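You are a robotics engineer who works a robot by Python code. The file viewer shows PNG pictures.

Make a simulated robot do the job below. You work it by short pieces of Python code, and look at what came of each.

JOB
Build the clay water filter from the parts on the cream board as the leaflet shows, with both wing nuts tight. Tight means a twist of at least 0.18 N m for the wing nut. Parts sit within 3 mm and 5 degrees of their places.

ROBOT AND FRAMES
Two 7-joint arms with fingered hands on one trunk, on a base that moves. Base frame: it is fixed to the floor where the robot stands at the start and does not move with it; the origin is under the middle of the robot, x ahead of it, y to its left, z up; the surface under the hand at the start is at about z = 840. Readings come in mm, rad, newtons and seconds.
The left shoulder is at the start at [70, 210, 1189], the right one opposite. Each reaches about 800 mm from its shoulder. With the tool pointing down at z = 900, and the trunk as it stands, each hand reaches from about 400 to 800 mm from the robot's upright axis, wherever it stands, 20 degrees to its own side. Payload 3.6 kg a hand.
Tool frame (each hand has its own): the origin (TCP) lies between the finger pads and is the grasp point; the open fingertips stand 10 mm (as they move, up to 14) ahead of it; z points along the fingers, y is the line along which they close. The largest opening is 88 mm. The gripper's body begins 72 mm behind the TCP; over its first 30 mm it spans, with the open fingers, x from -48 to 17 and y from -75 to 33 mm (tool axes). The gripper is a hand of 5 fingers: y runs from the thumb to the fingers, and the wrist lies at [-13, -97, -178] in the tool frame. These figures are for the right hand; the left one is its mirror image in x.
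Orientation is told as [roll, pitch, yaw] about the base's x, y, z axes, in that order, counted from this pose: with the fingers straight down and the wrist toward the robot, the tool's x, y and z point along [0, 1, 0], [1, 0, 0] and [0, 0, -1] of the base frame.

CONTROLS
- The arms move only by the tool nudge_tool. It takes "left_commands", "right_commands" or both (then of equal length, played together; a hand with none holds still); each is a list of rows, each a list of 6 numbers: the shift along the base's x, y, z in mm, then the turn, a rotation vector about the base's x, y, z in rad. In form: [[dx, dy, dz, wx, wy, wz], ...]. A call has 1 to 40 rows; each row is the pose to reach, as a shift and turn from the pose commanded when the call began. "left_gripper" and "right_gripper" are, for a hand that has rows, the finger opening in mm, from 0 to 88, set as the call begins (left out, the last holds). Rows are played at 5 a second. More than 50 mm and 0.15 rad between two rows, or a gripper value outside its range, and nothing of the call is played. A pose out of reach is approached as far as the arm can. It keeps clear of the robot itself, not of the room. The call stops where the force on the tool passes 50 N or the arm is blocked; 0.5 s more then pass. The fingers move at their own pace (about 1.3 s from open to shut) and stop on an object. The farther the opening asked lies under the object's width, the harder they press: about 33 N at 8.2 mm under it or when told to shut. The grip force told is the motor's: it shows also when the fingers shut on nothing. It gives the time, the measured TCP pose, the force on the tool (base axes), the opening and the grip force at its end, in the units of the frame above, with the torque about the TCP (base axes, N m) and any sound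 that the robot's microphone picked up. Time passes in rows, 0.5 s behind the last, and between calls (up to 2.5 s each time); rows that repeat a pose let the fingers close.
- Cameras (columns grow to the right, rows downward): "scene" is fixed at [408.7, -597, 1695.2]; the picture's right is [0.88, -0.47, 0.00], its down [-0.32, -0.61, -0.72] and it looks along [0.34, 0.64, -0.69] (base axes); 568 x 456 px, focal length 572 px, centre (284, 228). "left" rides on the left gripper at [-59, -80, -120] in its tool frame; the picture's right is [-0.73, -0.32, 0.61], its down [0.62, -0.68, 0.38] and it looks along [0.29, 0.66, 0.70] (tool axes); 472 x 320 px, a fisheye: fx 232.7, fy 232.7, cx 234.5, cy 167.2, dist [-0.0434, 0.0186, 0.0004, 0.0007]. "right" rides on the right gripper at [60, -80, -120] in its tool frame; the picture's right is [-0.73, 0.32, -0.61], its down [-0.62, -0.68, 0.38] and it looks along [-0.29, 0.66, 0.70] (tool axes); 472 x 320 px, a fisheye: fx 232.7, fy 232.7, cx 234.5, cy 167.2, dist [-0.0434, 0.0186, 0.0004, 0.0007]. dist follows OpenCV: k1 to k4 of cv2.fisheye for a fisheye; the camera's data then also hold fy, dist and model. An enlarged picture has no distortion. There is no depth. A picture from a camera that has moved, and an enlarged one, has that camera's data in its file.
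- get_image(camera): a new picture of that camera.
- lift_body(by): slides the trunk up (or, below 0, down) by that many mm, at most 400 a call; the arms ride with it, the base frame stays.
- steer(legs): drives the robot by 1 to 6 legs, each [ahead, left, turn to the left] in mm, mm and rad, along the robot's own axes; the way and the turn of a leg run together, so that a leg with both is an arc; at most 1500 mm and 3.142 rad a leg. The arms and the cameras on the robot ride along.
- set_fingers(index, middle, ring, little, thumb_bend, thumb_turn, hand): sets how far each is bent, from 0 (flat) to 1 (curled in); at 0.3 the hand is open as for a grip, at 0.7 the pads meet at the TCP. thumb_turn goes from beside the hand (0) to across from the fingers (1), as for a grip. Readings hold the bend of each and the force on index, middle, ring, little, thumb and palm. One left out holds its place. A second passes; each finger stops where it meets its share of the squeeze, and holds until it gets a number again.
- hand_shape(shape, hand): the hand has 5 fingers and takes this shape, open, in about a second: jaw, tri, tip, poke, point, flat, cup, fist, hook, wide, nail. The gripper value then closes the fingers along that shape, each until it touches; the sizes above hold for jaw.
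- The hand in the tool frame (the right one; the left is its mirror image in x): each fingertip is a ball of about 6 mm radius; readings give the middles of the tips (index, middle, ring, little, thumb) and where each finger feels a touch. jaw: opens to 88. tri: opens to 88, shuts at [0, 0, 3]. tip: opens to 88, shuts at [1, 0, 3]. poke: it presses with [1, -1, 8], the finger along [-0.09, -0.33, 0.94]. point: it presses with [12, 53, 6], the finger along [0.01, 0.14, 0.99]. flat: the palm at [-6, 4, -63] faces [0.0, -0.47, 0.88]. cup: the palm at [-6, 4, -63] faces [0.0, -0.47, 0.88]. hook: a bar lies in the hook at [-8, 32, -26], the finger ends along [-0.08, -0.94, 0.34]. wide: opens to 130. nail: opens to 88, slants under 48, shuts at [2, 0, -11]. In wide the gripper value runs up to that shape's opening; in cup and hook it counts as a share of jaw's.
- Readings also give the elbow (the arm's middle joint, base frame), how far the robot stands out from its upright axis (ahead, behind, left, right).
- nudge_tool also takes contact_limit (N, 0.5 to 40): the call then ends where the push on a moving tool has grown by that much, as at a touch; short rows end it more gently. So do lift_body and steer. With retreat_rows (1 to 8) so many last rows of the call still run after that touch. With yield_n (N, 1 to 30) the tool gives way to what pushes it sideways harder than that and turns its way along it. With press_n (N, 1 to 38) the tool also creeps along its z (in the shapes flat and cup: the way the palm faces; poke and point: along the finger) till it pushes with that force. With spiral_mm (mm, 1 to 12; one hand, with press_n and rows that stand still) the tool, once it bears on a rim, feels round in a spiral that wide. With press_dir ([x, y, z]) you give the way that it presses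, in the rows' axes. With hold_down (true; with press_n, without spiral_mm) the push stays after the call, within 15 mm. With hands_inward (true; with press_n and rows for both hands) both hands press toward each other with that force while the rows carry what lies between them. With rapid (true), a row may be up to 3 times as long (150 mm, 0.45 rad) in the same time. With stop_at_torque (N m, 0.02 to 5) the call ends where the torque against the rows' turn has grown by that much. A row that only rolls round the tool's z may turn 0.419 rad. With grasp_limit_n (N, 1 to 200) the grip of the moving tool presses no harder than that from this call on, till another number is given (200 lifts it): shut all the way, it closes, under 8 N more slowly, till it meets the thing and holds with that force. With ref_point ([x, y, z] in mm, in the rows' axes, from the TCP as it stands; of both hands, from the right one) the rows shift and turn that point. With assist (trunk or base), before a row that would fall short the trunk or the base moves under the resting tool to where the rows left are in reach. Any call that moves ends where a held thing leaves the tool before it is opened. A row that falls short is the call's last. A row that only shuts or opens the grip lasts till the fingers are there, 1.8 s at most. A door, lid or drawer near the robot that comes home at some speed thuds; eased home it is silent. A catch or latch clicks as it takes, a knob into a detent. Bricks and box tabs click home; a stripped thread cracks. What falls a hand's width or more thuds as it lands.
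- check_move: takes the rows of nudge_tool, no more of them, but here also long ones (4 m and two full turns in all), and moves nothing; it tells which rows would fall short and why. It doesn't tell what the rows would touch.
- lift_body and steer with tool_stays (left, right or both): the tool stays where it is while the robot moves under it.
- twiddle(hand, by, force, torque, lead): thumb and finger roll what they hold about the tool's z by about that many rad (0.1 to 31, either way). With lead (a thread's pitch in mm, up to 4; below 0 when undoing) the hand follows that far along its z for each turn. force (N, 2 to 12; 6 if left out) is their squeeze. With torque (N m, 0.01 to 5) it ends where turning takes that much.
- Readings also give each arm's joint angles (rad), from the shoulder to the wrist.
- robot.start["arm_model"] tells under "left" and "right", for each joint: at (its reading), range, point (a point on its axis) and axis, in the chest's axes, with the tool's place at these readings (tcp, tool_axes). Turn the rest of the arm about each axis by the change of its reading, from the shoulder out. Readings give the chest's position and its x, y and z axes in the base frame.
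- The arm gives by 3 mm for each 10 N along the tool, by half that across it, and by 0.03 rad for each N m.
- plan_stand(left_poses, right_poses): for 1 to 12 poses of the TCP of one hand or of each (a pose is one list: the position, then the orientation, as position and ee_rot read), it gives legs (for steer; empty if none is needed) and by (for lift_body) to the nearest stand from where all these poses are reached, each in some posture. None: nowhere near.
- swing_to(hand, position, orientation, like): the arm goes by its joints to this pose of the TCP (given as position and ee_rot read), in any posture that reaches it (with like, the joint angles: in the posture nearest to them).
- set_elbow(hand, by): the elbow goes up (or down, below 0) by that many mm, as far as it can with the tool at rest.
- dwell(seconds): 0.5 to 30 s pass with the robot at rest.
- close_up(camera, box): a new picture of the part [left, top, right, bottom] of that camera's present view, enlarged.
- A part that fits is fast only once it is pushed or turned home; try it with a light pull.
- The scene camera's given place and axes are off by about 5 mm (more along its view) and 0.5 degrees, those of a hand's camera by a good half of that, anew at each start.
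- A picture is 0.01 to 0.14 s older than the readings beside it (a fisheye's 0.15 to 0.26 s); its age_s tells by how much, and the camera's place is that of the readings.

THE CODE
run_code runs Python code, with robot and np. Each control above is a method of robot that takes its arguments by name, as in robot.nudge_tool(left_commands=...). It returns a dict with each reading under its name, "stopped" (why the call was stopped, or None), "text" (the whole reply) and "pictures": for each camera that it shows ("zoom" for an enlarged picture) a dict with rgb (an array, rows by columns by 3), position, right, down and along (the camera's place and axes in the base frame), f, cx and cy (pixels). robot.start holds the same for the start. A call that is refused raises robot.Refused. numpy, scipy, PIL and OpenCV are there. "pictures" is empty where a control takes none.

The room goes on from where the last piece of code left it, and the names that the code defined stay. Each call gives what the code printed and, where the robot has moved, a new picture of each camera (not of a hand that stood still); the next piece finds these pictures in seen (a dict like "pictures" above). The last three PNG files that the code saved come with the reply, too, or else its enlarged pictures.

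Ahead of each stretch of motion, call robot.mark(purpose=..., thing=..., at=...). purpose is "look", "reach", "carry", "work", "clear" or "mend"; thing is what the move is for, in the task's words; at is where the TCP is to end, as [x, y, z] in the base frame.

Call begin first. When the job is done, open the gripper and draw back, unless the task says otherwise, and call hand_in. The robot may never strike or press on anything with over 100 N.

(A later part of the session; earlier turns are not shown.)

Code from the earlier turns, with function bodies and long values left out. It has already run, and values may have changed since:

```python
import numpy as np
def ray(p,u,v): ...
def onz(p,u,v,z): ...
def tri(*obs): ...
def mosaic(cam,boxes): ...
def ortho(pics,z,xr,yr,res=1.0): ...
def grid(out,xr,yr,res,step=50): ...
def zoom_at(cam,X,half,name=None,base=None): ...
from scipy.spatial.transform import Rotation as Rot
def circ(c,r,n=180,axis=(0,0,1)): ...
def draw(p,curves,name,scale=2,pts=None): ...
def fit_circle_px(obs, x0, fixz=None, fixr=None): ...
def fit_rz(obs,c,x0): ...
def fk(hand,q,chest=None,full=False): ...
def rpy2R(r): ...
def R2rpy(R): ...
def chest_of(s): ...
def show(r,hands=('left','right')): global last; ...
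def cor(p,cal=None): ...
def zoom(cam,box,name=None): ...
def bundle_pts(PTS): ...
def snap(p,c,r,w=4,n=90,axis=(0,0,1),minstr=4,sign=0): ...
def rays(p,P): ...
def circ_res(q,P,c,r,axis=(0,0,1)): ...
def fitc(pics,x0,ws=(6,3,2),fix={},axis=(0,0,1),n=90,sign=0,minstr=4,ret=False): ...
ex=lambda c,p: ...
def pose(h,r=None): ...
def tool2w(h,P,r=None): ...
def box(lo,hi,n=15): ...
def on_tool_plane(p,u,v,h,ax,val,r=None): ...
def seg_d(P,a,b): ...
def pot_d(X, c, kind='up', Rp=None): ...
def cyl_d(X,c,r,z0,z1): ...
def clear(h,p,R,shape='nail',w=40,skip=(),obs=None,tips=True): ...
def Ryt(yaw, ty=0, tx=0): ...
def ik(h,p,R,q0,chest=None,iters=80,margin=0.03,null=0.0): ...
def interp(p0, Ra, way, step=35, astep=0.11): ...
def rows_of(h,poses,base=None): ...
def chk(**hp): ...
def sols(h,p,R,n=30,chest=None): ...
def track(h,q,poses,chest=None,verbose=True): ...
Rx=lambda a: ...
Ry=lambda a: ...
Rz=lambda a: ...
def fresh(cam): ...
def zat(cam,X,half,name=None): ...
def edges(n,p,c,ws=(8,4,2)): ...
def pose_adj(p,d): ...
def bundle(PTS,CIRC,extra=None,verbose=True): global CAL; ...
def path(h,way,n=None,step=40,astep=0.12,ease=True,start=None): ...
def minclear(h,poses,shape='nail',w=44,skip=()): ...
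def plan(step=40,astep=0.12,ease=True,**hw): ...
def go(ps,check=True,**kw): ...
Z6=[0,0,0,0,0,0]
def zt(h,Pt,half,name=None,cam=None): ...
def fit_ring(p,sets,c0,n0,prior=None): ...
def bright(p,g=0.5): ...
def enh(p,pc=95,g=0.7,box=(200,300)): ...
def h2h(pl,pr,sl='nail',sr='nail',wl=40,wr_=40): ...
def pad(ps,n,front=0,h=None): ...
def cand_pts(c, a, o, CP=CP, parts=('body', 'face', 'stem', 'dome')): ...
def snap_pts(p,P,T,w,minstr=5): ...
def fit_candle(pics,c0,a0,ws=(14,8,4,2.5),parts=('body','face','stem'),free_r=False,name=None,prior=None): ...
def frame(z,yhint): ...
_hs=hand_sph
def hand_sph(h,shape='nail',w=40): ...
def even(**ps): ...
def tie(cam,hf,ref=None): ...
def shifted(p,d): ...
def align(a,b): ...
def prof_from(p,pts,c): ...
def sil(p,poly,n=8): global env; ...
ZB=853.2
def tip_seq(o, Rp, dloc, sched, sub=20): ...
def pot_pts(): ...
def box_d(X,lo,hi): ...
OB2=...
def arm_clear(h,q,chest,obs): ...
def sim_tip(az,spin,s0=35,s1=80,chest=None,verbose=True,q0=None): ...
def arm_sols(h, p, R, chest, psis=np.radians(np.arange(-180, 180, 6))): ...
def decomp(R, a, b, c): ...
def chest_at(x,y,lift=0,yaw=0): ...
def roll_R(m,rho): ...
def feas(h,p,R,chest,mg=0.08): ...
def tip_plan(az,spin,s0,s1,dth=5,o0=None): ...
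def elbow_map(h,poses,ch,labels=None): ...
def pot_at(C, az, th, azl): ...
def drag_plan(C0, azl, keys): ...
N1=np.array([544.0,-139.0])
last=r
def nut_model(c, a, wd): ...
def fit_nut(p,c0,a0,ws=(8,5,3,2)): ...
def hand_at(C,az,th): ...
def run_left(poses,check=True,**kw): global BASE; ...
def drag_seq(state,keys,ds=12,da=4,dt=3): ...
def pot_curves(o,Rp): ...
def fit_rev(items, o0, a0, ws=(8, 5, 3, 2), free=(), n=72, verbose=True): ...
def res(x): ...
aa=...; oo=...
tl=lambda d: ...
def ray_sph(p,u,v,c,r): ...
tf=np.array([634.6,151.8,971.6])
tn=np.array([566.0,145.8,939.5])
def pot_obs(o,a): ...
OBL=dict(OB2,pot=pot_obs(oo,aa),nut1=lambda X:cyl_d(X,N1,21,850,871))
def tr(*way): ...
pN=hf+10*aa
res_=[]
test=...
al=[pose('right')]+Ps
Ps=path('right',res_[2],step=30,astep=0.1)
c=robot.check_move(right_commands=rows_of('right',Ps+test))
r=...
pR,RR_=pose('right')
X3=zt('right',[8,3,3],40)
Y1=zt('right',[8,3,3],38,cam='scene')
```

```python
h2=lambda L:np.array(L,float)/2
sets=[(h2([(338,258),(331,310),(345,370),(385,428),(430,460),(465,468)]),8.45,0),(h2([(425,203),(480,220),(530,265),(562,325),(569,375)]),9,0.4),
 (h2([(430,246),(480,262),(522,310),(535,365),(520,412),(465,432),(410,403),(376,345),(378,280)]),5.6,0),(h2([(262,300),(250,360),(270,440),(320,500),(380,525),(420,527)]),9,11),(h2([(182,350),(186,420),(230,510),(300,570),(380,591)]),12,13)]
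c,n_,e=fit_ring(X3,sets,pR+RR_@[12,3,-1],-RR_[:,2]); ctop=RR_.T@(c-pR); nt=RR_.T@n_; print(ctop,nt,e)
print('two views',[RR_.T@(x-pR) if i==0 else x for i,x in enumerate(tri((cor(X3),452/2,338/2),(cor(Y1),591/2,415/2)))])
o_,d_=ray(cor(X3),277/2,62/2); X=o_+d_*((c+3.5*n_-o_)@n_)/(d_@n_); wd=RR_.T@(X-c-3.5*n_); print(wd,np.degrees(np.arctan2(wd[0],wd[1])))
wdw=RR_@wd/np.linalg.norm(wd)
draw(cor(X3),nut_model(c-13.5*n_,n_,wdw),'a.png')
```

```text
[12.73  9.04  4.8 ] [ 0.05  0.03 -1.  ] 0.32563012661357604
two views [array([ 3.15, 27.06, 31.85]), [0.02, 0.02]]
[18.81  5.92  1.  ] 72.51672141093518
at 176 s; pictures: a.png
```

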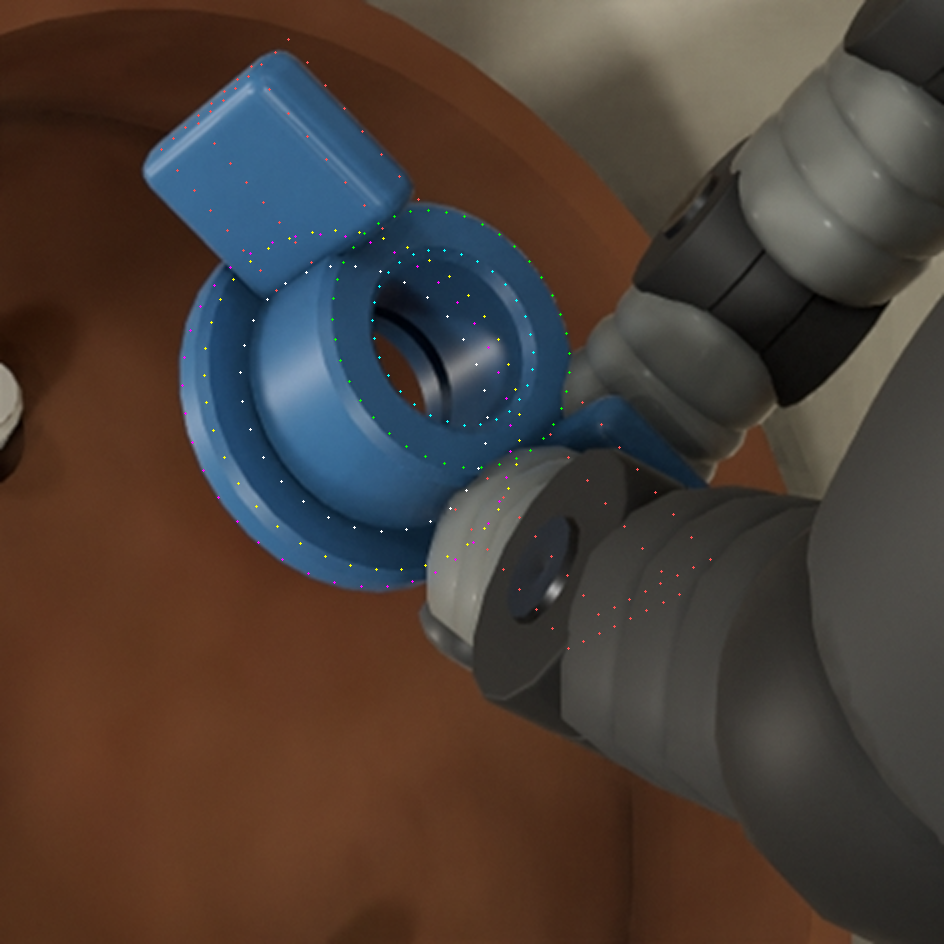

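```python
ctop=np.array([15.3,4.1,-2.1]); cb=ctop-13.3*nt
Rd=Ryt(18); Rd=align(Rd@nt,[0,0,1])@Rd; N2=np.array([598.,-85.])
pd_=np.array([*N2,ZB+6])-Rd@cb
pr=path('right',[([595,-40,985],Rx(45)@Ryt(15)),(pd_+[0,0,45],Rd),(pd_,Rd)],step=28,astep=0.1)
print(pd_,len(pr),[min((v[0],k) for k,v in clear('right',*q,'nail',6,obs=OBL).items())[0] for q in pr])
robot.mark(purpose='mend',thing='wing nut',at=[float(v) for v in pd_-[0,0,6]])
r=go({'right':pr}); print(r['right_fingertips'],r['right_elbow'])
X3=zt('right',[8,3,3],40,'a.png'); Y1=zt('right',[8,3,3],38,'b.png',cam='scene')
```

```text
[ 598.85 -100.69  869.61] 22 [101.2, 101.4, 101.8, 102.4, 103.3, 104.5, 105.9, 107.5, 109.3, 111.3, 113.5, 115.9, 115.3, 111.7, 107.3, 100.0, 88.6, 76.6, 64.1, 46.0, 28.8, 20.7]
t 181.0 stopped: None
right pos [599.0, -102.9, 868.6] rot [0.045, -0.018, 0.316] F [-0.2, 0.2, -0.1] M [0.02, 0.0, -0.01] w 3.3 gf 12.1
   q [1.391, 1.072, -2.194, 1.845, 0.284, -0.429, 1.403] ff [6.5, 0.0, 0.1, 0.1, 5.3, 0.1]
TEXT: right joints allow a turn about the tool's z of: [2.443, -0.524]
[[2.8, -7.5, -3.1], [-7.7, -1.6, -48.9], [-21.2, -4.4, -55.2], [-30.7, -5.1, -59.7], [-5.1, 6.0, -3.6]] [359.2, -307.1, 1242.5]
at 181 s; pictures: scene, right, left, a.png, b.png
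```

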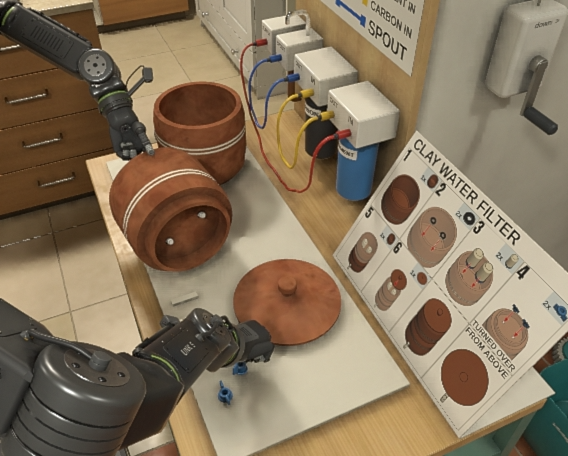

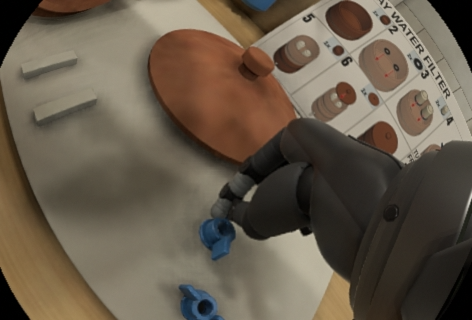

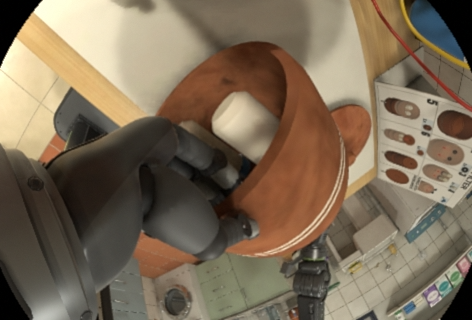

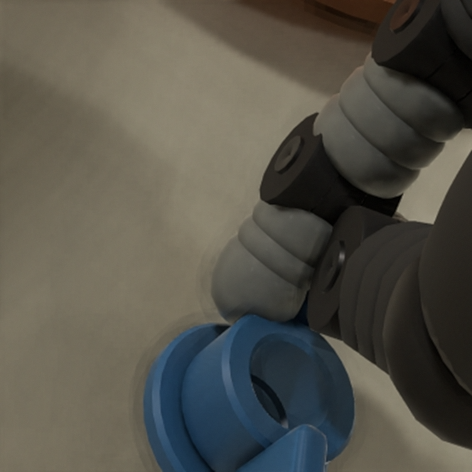

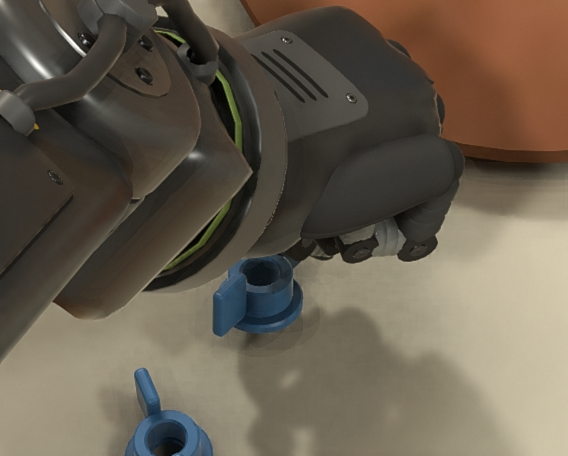

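```python
X,e=tri((cor(Y1),262,271),(cor(X3),286,386)); print(X,e,'gap',X[2]-13.4-ZB)
X3=zat('right',X,36,'a.png')
```

```text
[ 585.52 -109.03  874.22] [0.86, 0.86] gap 7.61740605265561
at 181 s; pictures: a.png
```

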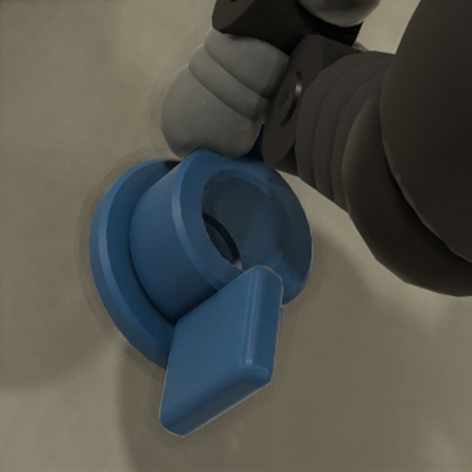

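```python
r=robot.nudge_tool(right_commands=[[2,4,-3,0,0,0],[3,6,-5.5,0,0,0],[3,6,-7,0,0,0],[3,6,-7.8,0,0,0]],contact_limit=2); show(r,['right'])
r=robot.nudge_tool(right_commands=[Z6],right_gripper=36); show(r,['right']); print(r['right_fingertips'])
X3=zt('right',[0,-5,3],55,'a.png'); Y1=zt('right',[0,-5,3],38,'b.png',cam='scene')
```

```text
t 182.3 stopped: stopped in row 4 (right hand): the force on the tool changed by as much as was asked; the commanded pose now lies on the row's line, as far along as the tool got
right pos [603.8, -94.6, 864.9] rot [0.045, -0.018, 0.316] F [-0.5, 0.0, 0.4] M [-0.02, 0.03, 0.01] w 0.1 gf 7.3
   q [1.37, 1.049, -2.176, 1.831, 0.281, -0.44, 1.415] ff [5.8, 0.0, 0.0, 0.1, 8.7, 0.0]
TEXT: right joints allow a turn about the tool's z of: [2.443, -5.76] | stopped in row 4 (right hand): the force on the tool changed by as much as was asked; the commanded pose now lies on the row's line, as far along as the tool got
t 183.8 stopped: None
right pos [603.6, -94.7, 865.1] rot [0.045, -0.018, 0.315] F [-0.2, 0.0, -0.4] M [0.02, 0.02, -0.01] w 39.9 gf 0.1
   q [1.37, 1.049, -2.176, 1.831, 0.279, -0.44, 1.415] ff [0.0, 0.1, 0.0, 0.0, 0.0, 0.0]
TEXT: right joints allow a turn about the tool's z of: [2.443, -5.76]
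[[-0.5, 24.5, 2.4], [-6.6, -3.4, -40.0], [-20.6, -6.3, -46.9], [-31.4, -5.7, -52.9], [-0.3, -26.0, 3.6]]
at 184 s; pictures: scene, right, a.png, b.png
```

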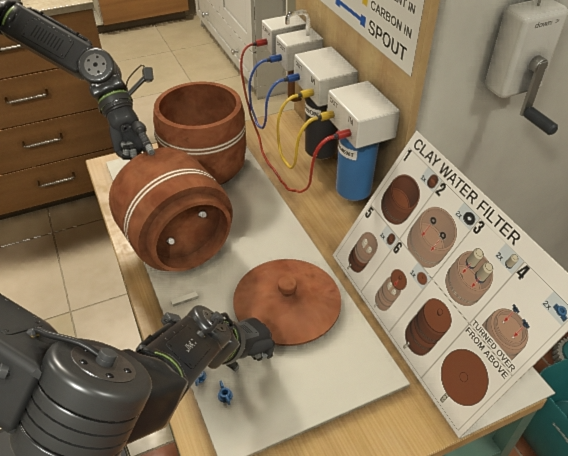

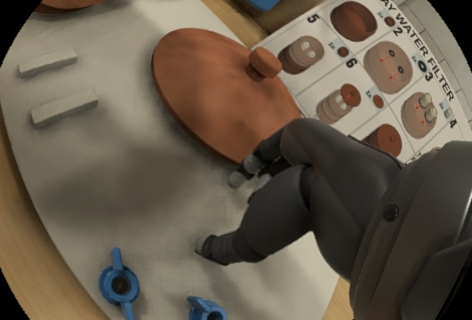

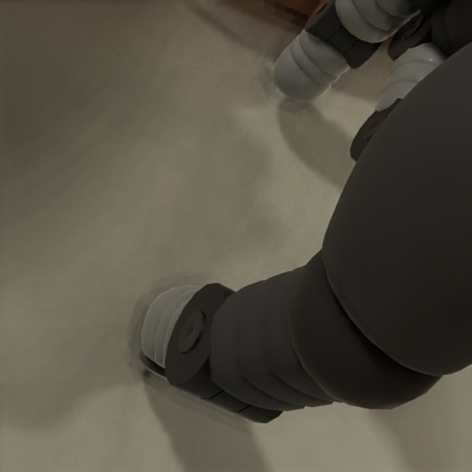

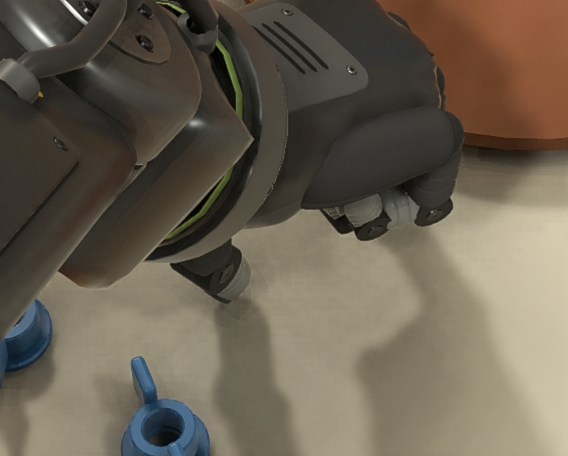

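```python
full=fresh('right'); c=onz(cor(full),121,284,866.6); print(c)
X3=zoom('right',[80,240,160,320]); X4=zoom('right',[165,255,245,320])
f=fitc([X3],[*c,5.3],fix={2:866.6,3:5.3},ws=(14,6,3),n=40); print(f)
draw(cor(X3),[circ(f[0][:3],5.3,30),circ(f[0][:3],8.6,40),circ([*f[0][:2],855.6],11.9,40)],'a.png',scale=2)
Y1=zat('scene',[535,-115,860],38); draw(cor(Y1),[circ([*N1,866.6],8.6,40)],'b.png',scale=1)
```

```text
[521.52 -84.13 866.6 ]
(array([521.21, -84.82, 866.6 ,   5.3 ]), [(33, 0.12)])
at 184 s; pictures: a.png, b.png
```

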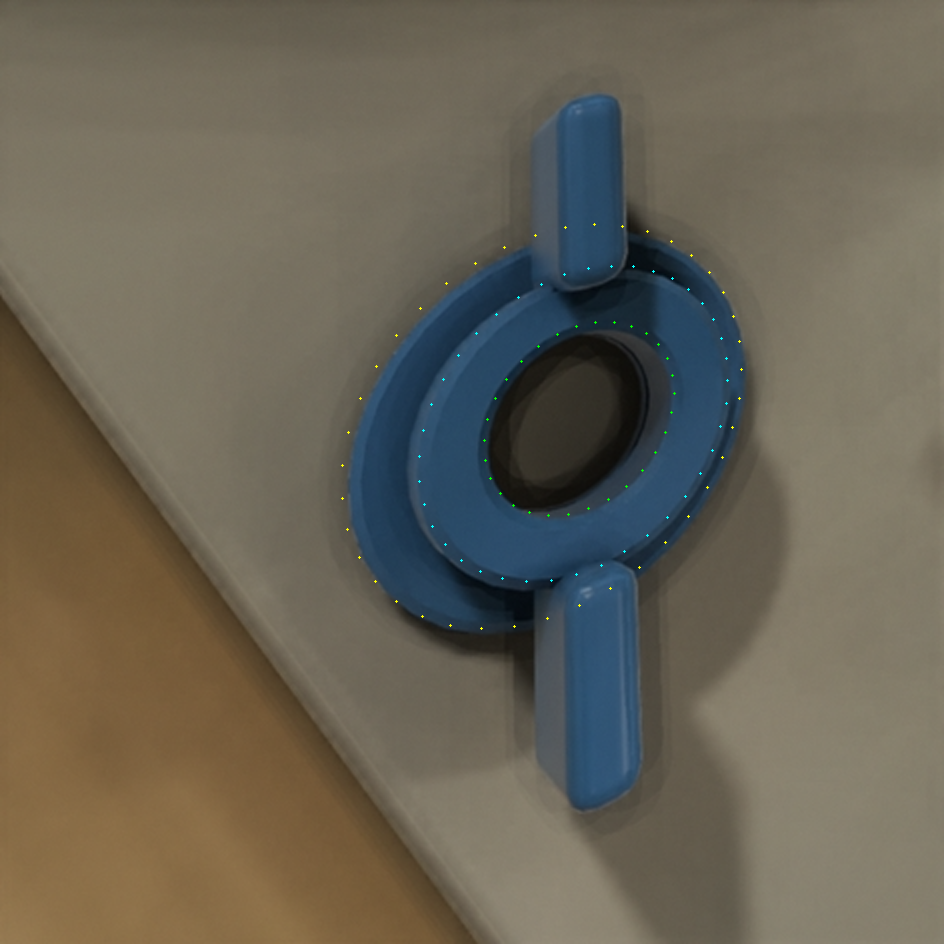

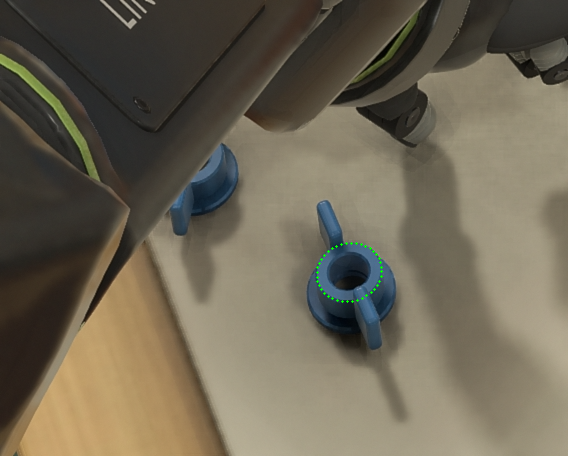

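```python
N2=f[0][:2].copy(); wv=onz(cor(X3),590/2,110/2,870.2)-onz(cor(X3),603/2,785/2,870.2); W2AZ=np.degrees(np.arctan2(wv[1],wv[0])); print(N2,wv,W2AZ)
robot.mark(purpose='clear',thing='upper pot',at=[585,270,1043])
r=robot.nudge_tool(left_commands=[[0,1.3,1,0,0,0]]); show(r,['left'])
r=robot.nudge_tool(left_commands=[Z6],left_gripper=28); show(r,['left']); print(r['left_fingertips'])
Q5=zat('scene',[598,130,950],52); Q4=zoom('left',[150,30,320,200])
o2,a2,v=fit_rev([[72.4,0,[Q5]],[78.7,0,[Q5]],[96.5,20.7,[Q5]],[86.4,159.5,[Q4]],[95.4,159.5,[Q4]]],oo,aa,ws=(8,5,3,2)); print(o2,a2.round(3).tolist(),oo,aa)
draw(cor(Q5),[circ(o2,72.4,90,a2),circ(o2+20.7*a2,96.5,90,a2),[tf],[tn]],'a.png',scale=1); draw(cor(Q4),[circ(o2+159.5*a2,86.4,90,a2)],'b.png',scale=1)
```

```text
[521.21 -84.82] [20.22 31.33  0.  ] 57.154989667025895
t 184.2 stopped: None
left pos [585.6, 269.6, 1042.6] rot [0.829, 1.561, 2.491] F [0.8, 0.1, -4.4] M [0.06, -0.08, 0.04] w 2.9 gf 32.9
   q [1.36, 1.11, -1.798, 1.916, 2.258, -0.614, 1.908] ff [12.3, 22.3, 0.0, 0.0, 27.6, 0.0]
TEXT: left joints allow a turn about the tool's z of: [2.967, -1.047]
t 186.7 stopped: None
left pos [586.7, 268.6, 1042.2] rot [1.047, 1.56, 2.707] F [-0.3, -0.8, -0.5] M [0.01, -0.01, -0.03] w 28.2 gf 0.0
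   q [1.356, 1.108, -1.794, 1.913, 2.264, -0.616, 1.904] ff [0.1, 0.0, 0.0, 0.0, 0.0, 0.0]
TEXT: left joints allow a turn about the tool's z of: [2.967, -1.047]
[[-8.2, 19.3, 3.1], [6.6, 19.9, 3.8], [21.9, -6.3, -46.7], [29.8, -6.7, -51.9], [0.2, -21.2, 2.3]]
rh [[72.4, 0.0], [78.7, 0.0], [96.5, 20.7], [86.4, 159.5], [95.4, 159.5]] [(0, 12, 0.31), (1, 23, 0.39), (2, 11, 0.29), (3, 15, 0.32), (4, 18, 0.19)]
[596.96 127.93 949.08] [-0.064, 0.998, -0.003] [601.17 128.24 950.22] [-0.1  1.  -0. ]
at 187 s; pictures: scene, left, a.png, b.png
```

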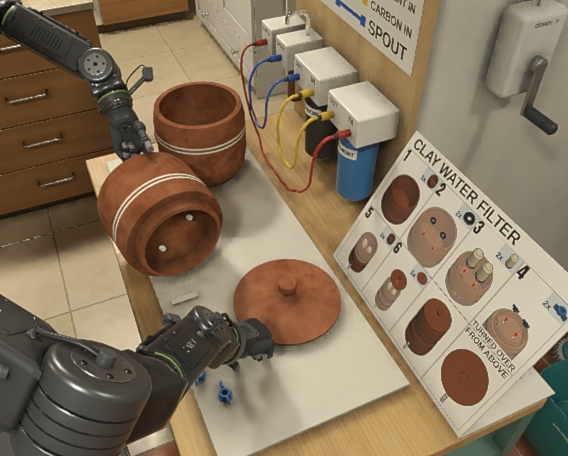

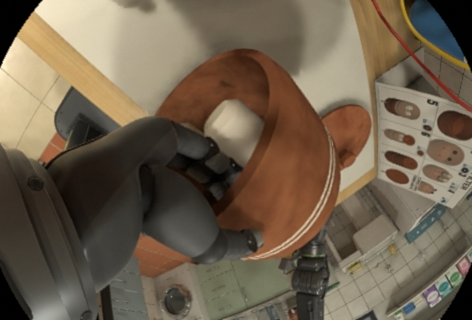

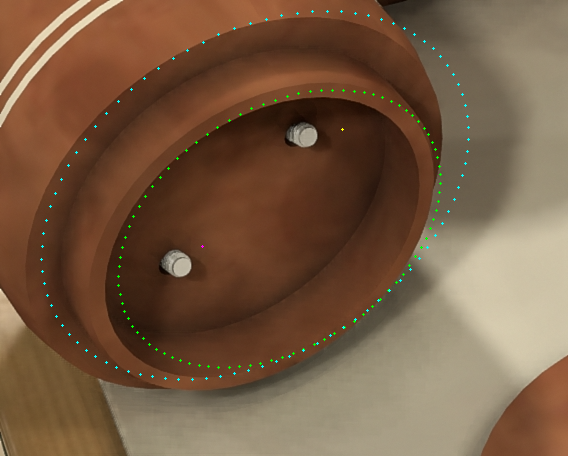

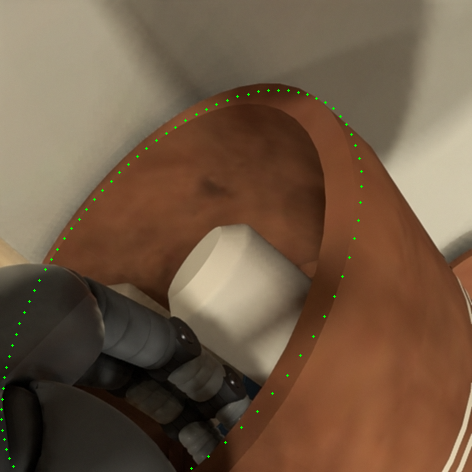

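```python
def pot_fit(o0,a0,pics_foot,pics_rim,ws=(14,8,5,3,2),verbose=True):
    it=[]
    if pics_foot: it+=[[72.4,0,pics_foot],[78.7,0,pics_foot],[96.5,20.7,pics_foot]]
    if pics_rim: it+=[[86.4,159.5,pics_rim],[95.4,159.5,pics_rim]]
    o_,a_,_=fit_rev(it,o0,a0,ws=ws,verbose=verbose); return o_,a_
Q5b=zat('scene',[598,130,950],52)
r=robot.dwell(seconds=0.7); show(r,['left'])
Q5c=zat('scene',[598,130,950],52); Q4=zoom('left',[150,30,320,200])
def blob(p,u,v,w=22):
    a=np.asarray(p['rgb']).astype(float)[v-w:v+w,u-w:u+w]; m=(a[...,2]>130); yy,xx=np.nonzero(m); return (round(xx.mean()+u-w,1),round(yy.mean()+v-w,1)) if len(xx) else None
for q in (Q5,Q5b,Q5c): print(blob(q,302,134,34),blob(q,177,264,34))
o2,a2=pot_fit(oo+[-13,-1,0],aa,[Q5c],[Q4]); print(o2,a2.round(3).tolist())
draw(cor(Q5c),[circ(o2,72.4,90,a2),circ(o2+20.7*a2,96.5,90,a2)],'a.png',scale=1); draw(cor(Q4),[circ(o2+159.5*a2,86.4,90,a2)],'b.png',scale=1)
```

```text
t 188.0 stopped: None
left pos [586.5, 268.2, 1042.5] rot [1.042, 1.56, 2.704] F [1.0, -0.3, -0.1] M [-0.02, -0.03, -0.02] w 28.2 gf 0.0
   q [1.358, 1.108, -1.796, 1.915, 2.262, -0.616, 1.906] ff [0.0, 0.1, 0.0, 0.1, 0.1, 0.0]
(np.float64(305.6), np.float64(136.8)) (np.float64(179.5), np.float64(264.0))
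(np.float64(312.3), np.float64(134.4)) (np.float64(184.0), np.float64(260.4))
(np.float64(291.7), np.float64(140.0)) (np.float64(170.3), np.float64(271.0))
rh [[72.4, 0.0], [78.7, 0.0], [96.5, 20.7], [86.4, 159.5], [95.4, 159.5]] [(0, 58, 0.49), (1, 63, 0.3), (2, 46, 0.27), (3, 32, 0.16), (4, 33, 0.24)]
[584.26 127.63 947.56] [-0.103, 0.995, 0.0]
at 188 s; pictures: scene, a.png, b.png
```

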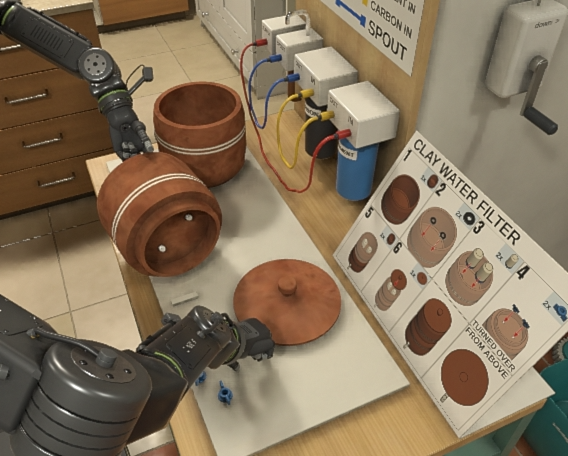

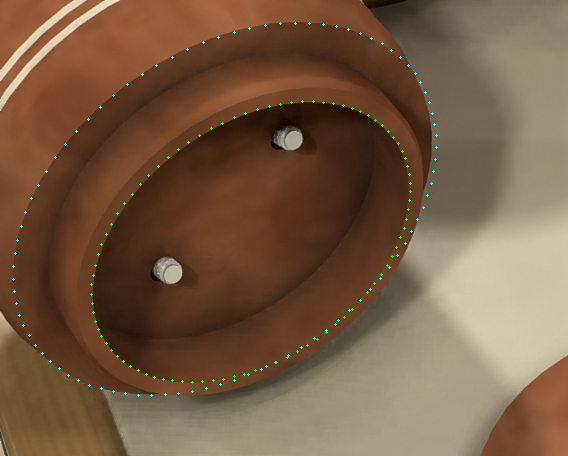

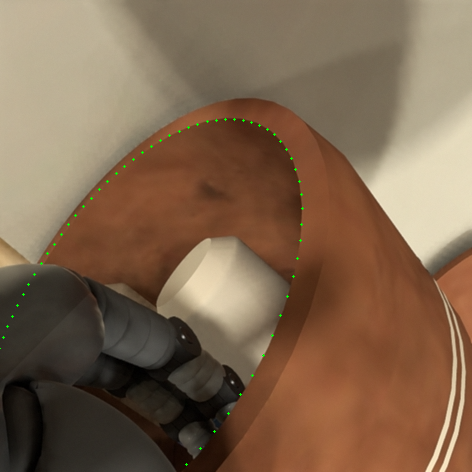

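```python
import inspect, time
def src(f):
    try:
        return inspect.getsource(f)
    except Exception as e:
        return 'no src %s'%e
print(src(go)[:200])
ps=fresh('scene'); pl=fresh('left'); pr=fresh('right')
from PIL import Image
Image.fromarray(ps['rgb']).resize((1136,912),Image.LANCZOS).save('s.png')
Image.fromarray(pl['rgb']).resize((944,640),Image.LANCZOS).save('l.png')
Image.fromarray(pr['rgb']).resize((944,640),Image.LANCZOS).save('r.png')
print(last.keys())
print(last['text'])
```

```text
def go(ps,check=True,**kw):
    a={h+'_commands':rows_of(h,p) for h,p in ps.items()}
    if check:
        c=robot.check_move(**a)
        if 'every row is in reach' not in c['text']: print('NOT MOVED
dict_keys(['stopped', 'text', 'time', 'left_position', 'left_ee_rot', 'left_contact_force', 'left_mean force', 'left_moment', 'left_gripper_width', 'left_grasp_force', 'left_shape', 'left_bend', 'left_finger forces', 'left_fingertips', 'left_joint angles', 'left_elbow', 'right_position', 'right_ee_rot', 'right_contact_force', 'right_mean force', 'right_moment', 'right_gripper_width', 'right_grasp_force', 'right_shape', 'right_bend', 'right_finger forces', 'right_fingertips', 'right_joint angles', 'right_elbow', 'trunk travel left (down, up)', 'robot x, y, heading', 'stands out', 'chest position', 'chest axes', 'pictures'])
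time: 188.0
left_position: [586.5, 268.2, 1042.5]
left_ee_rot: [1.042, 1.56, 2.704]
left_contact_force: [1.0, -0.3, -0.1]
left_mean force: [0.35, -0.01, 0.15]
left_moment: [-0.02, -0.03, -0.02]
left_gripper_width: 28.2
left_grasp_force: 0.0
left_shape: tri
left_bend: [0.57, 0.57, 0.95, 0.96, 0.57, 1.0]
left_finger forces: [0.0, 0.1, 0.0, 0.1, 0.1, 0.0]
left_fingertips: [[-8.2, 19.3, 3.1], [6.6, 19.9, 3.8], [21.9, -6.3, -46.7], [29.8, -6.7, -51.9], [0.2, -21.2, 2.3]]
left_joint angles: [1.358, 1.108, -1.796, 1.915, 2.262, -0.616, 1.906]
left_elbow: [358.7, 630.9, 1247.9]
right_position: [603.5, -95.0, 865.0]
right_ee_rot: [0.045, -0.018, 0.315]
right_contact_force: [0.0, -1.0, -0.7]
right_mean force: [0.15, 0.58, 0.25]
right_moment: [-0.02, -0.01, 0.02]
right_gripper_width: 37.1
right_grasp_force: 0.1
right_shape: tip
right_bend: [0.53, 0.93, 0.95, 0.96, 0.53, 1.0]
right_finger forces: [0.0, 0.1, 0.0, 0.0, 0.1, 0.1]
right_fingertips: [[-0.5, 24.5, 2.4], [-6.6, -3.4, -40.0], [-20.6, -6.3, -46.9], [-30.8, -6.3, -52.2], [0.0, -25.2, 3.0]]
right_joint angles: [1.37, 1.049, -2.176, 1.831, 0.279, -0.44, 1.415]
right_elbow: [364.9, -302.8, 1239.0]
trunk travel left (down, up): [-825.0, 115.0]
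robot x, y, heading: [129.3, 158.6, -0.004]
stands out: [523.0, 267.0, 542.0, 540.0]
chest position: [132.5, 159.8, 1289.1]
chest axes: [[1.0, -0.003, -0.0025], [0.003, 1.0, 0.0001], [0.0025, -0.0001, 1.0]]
at 189 s; pictures: s.png, l.png, r.png
```

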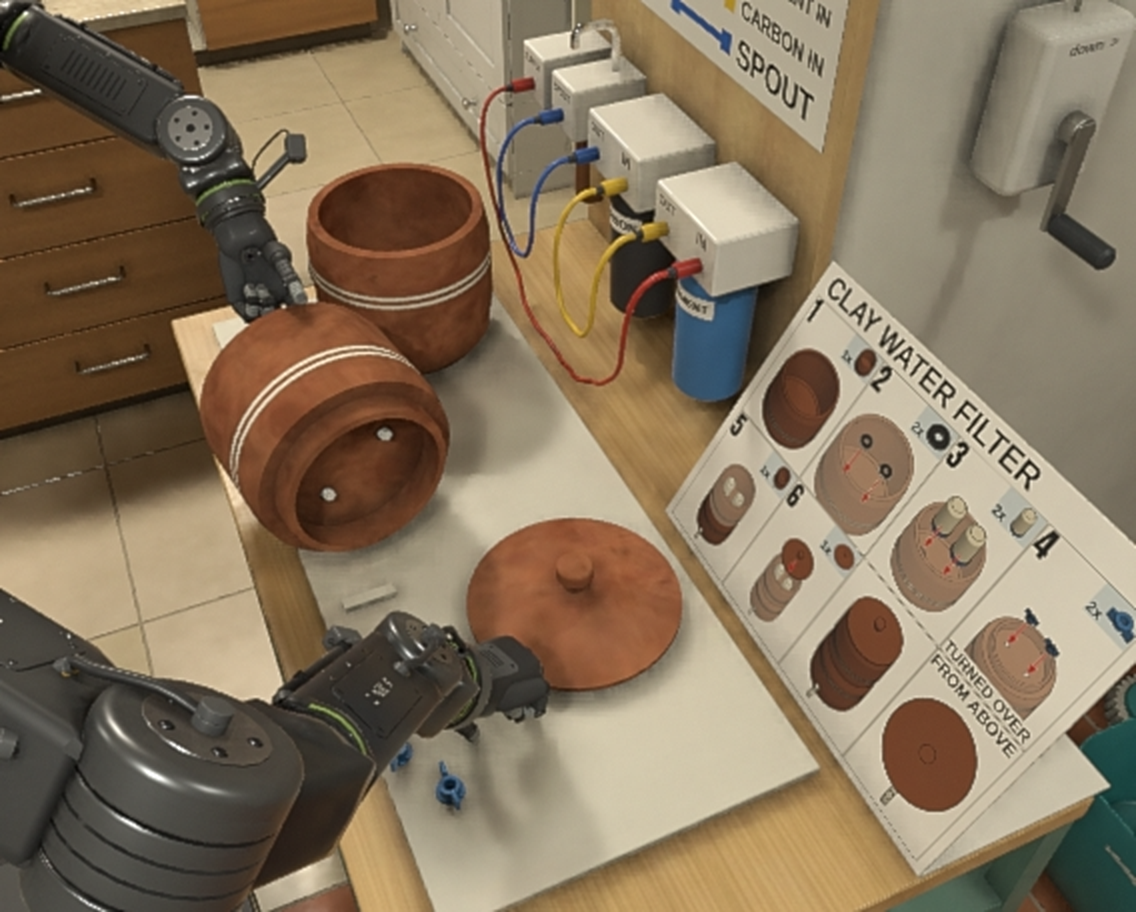

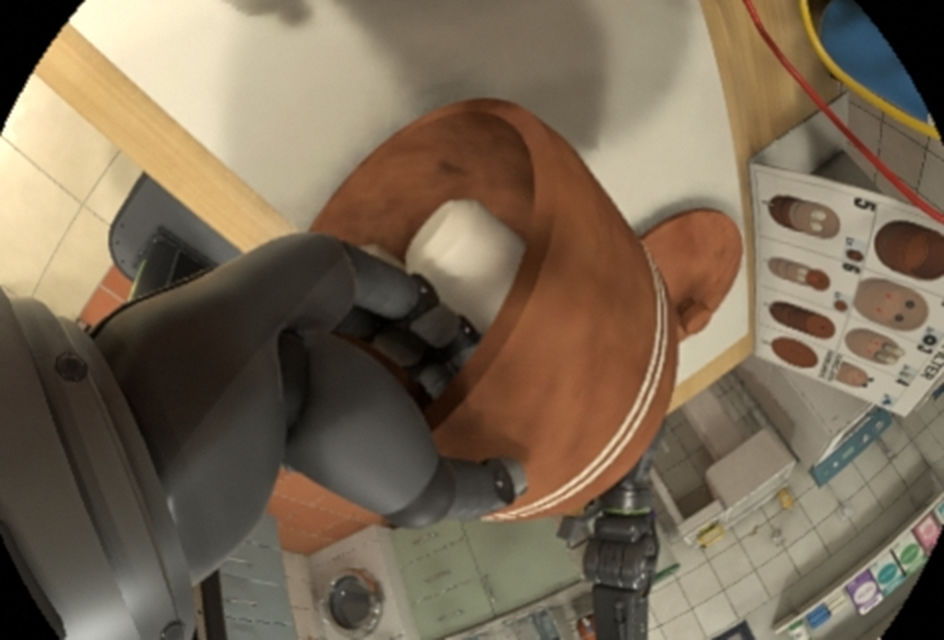

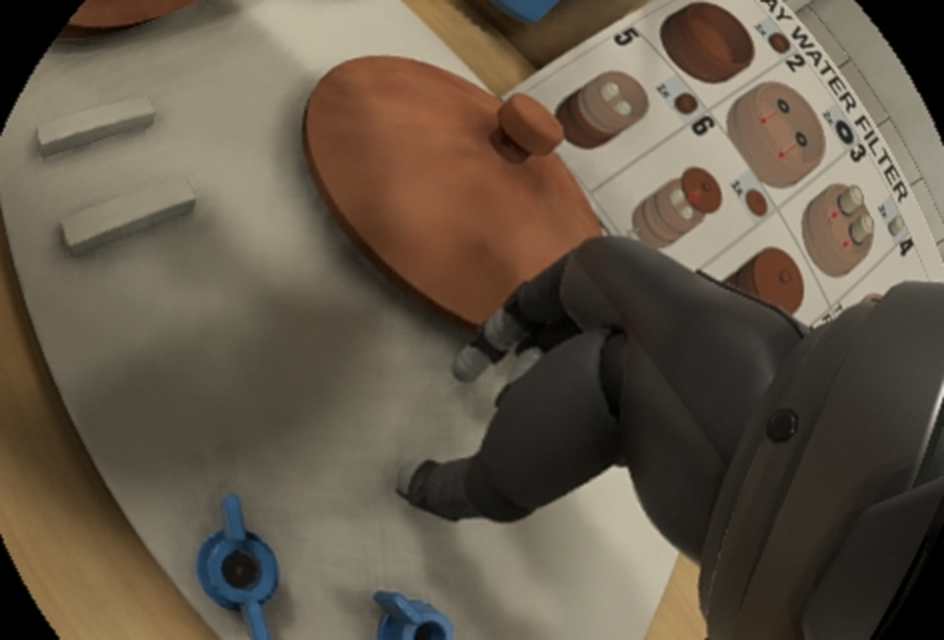

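```python
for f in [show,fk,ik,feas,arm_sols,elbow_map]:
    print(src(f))
print(np.array(_hs('right','nail',40)).round(0).tolist())
print(OB2.keys(),OBL.keys())
zf=zat('scene',o2+15*a2,130,'zf.png')
zl=zat('left',o2+150*a2,120,'zl.png')
```

```text
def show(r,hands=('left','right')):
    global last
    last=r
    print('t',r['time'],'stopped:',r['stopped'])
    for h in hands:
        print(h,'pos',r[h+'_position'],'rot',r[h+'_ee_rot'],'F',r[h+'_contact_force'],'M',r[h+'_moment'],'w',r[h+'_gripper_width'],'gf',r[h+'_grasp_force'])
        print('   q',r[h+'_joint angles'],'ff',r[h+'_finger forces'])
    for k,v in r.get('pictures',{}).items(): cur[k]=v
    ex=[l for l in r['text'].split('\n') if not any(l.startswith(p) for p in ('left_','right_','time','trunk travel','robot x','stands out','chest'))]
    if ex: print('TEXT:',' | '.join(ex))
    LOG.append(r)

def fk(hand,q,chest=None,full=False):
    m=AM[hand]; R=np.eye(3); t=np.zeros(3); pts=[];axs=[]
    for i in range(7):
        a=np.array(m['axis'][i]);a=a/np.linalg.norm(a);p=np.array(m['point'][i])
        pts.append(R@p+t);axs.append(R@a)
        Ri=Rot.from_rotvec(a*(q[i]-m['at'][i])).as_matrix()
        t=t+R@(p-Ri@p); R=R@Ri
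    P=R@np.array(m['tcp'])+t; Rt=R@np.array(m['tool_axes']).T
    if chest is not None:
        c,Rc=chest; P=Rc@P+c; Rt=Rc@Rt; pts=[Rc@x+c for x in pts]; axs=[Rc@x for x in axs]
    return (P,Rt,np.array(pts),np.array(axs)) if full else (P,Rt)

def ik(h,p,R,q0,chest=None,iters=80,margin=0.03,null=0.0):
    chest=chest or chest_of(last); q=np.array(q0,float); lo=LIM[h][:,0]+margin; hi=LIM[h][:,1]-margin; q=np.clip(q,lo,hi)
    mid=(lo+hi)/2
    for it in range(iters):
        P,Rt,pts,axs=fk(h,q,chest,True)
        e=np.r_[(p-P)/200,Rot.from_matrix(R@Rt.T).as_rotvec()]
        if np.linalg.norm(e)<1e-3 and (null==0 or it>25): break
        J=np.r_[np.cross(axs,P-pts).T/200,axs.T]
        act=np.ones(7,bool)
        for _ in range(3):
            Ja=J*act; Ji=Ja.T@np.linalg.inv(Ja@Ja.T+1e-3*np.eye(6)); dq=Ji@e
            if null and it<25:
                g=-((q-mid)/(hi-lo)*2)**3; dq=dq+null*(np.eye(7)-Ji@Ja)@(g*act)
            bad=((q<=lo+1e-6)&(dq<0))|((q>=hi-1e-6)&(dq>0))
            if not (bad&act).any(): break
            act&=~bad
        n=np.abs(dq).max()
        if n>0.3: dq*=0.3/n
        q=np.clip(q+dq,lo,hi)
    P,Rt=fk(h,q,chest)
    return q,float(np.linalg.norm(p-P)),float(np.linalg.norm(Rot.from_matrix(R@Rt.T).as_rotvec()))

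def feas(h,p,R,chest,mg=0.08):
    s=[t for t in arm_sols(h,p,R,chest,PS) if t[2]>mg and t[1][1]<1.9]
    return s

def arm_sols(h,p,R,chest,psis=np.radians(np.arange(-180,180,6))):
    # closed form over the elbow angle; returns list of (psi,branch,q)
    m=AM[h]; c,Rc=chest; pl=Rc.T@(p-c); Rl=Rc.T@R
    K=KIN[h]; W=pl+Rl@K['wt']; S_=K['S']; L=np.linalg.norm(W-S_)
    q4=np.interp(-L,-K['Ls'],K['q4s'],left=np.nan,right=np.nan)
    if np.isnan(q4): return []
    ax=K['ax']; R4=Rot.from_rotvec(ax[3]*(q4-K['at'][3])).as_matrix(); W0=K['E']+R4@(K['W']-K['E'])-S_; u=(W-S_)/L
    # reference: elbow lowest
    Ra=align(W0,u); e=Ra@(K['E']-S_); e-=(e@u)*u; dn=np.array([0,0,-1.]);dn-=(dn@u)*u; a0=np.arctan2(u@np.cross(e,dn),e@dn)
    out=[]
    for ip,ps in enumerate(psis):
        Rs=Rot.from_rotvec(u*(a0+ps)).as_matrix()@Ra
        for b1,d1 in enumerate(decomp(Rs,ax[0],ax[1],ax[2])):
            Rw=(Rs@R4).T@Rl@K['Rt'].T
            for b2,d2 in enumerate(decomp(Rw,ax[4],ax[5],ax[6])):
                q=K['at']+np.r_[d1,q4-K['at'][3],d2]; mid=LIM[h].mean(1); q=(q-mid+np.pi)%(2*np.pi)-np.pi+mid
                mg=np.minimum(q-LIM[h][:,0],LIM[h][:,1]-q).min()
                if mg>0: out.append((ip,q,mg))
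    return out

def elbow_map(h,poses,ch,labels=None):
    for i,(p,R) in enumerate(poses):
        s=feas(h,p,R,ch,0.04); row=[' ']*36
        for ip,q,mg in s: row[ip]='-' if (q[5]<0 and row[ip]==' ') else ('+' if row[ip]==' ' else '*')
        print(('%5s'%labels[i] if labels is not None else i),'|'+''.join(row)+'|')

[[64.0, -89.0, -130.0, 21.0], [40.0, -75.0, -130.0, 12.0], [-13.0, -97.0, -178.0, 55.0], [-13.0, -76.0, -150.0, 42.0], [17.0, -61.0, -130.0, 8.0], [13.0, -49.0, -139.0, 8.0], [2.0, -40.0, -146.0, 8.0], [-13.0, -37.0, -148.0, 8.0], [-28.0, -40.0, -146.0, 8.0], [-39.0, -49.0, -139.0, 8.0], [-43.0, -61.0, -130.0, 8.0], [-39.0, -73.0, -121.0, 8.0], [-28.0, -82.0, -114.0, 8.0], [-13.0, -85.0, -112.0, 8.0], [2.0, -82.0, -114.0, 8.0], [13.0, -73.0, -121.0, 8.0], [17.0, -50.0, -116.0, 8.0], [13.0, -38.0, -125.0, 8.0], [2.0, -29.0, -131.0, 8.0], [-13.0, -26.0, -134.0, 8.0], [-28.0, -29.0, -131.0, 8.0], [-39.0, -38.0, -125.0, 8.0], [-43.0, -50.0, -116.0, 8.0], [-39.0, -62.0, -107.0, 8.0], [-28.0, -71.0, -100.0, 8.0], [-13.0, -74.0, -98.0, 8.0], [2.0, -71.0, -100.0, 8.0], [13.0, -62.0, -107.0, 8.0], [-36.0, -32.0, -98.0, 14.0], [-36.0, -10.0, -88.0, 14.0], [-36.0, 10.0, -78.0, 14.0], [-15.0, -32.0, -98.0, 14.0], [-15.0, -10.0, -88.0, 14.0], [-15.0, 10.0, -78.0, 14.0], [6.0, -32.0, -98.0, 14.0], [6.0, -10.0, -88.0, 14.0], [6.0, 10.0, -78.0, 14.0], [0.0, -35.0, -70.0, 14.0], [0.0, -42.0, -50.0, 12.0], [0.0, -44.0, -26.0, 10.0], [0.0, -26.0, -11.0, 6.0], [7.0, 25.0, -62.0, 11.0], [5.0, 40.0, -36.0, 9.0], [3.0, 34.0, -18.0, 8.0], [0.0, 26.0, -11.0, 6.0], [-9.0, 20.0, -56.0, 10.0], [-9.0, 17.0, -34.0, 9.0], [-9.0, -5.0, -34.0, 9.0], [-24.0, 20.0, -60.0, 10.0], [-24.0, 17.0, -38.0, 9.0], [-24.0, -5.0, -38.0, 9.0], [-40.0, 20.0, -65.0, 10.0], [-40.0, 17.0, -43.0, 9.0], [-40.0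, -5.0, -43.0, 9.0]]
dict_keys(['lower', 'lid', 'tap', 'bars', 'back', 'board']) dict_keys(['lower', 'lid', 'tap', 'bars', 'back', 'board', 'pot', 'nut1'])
at 189 s; pictures: zf.png, zl.png
```

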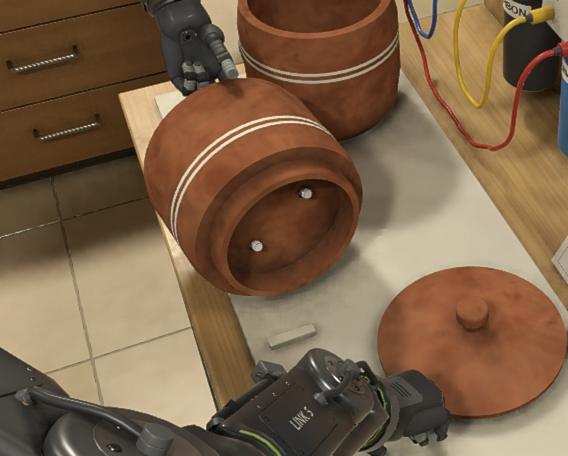

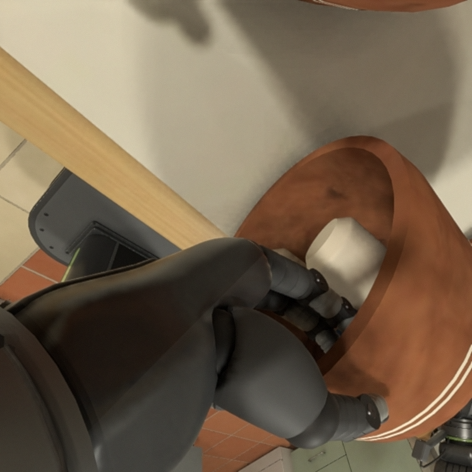

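```python
zf=zat('scene',o2+10*a2,75,'zf.png')
zl=zat('left',o2+155*a2,95)
o3,a3=pot_fit(o2,a2,[zf],[zl])
print(o3,a3)
draw(cor(zf),[circ(o3,72.4,90,a3),circ(o3,78.7,90,a3),circ(o3+20.7*a3,96.5,90,a3)],'zf.png',2)
draw(cor(zl),[circ(o3+159.5*a3,86.4,90,a3),circ(o3+159.5*a3,95.4,90,a3)],'zl.png',2)
```

```text
rh [[72.4, 0.0], [78.7, 0.0], [96.5, 20.7], [86.4, 159.5], [95.4, 159.5]] [(0, 63, 0.46), (1, 62, 0.46), (2, 45, 0.2), (3, 27, 0.4), (4, 29, 0.38)]
[586.33 127.68 947.37] [-0.1   1.    0.01]
at 189 s; pictures: zf.png, zl.png
```

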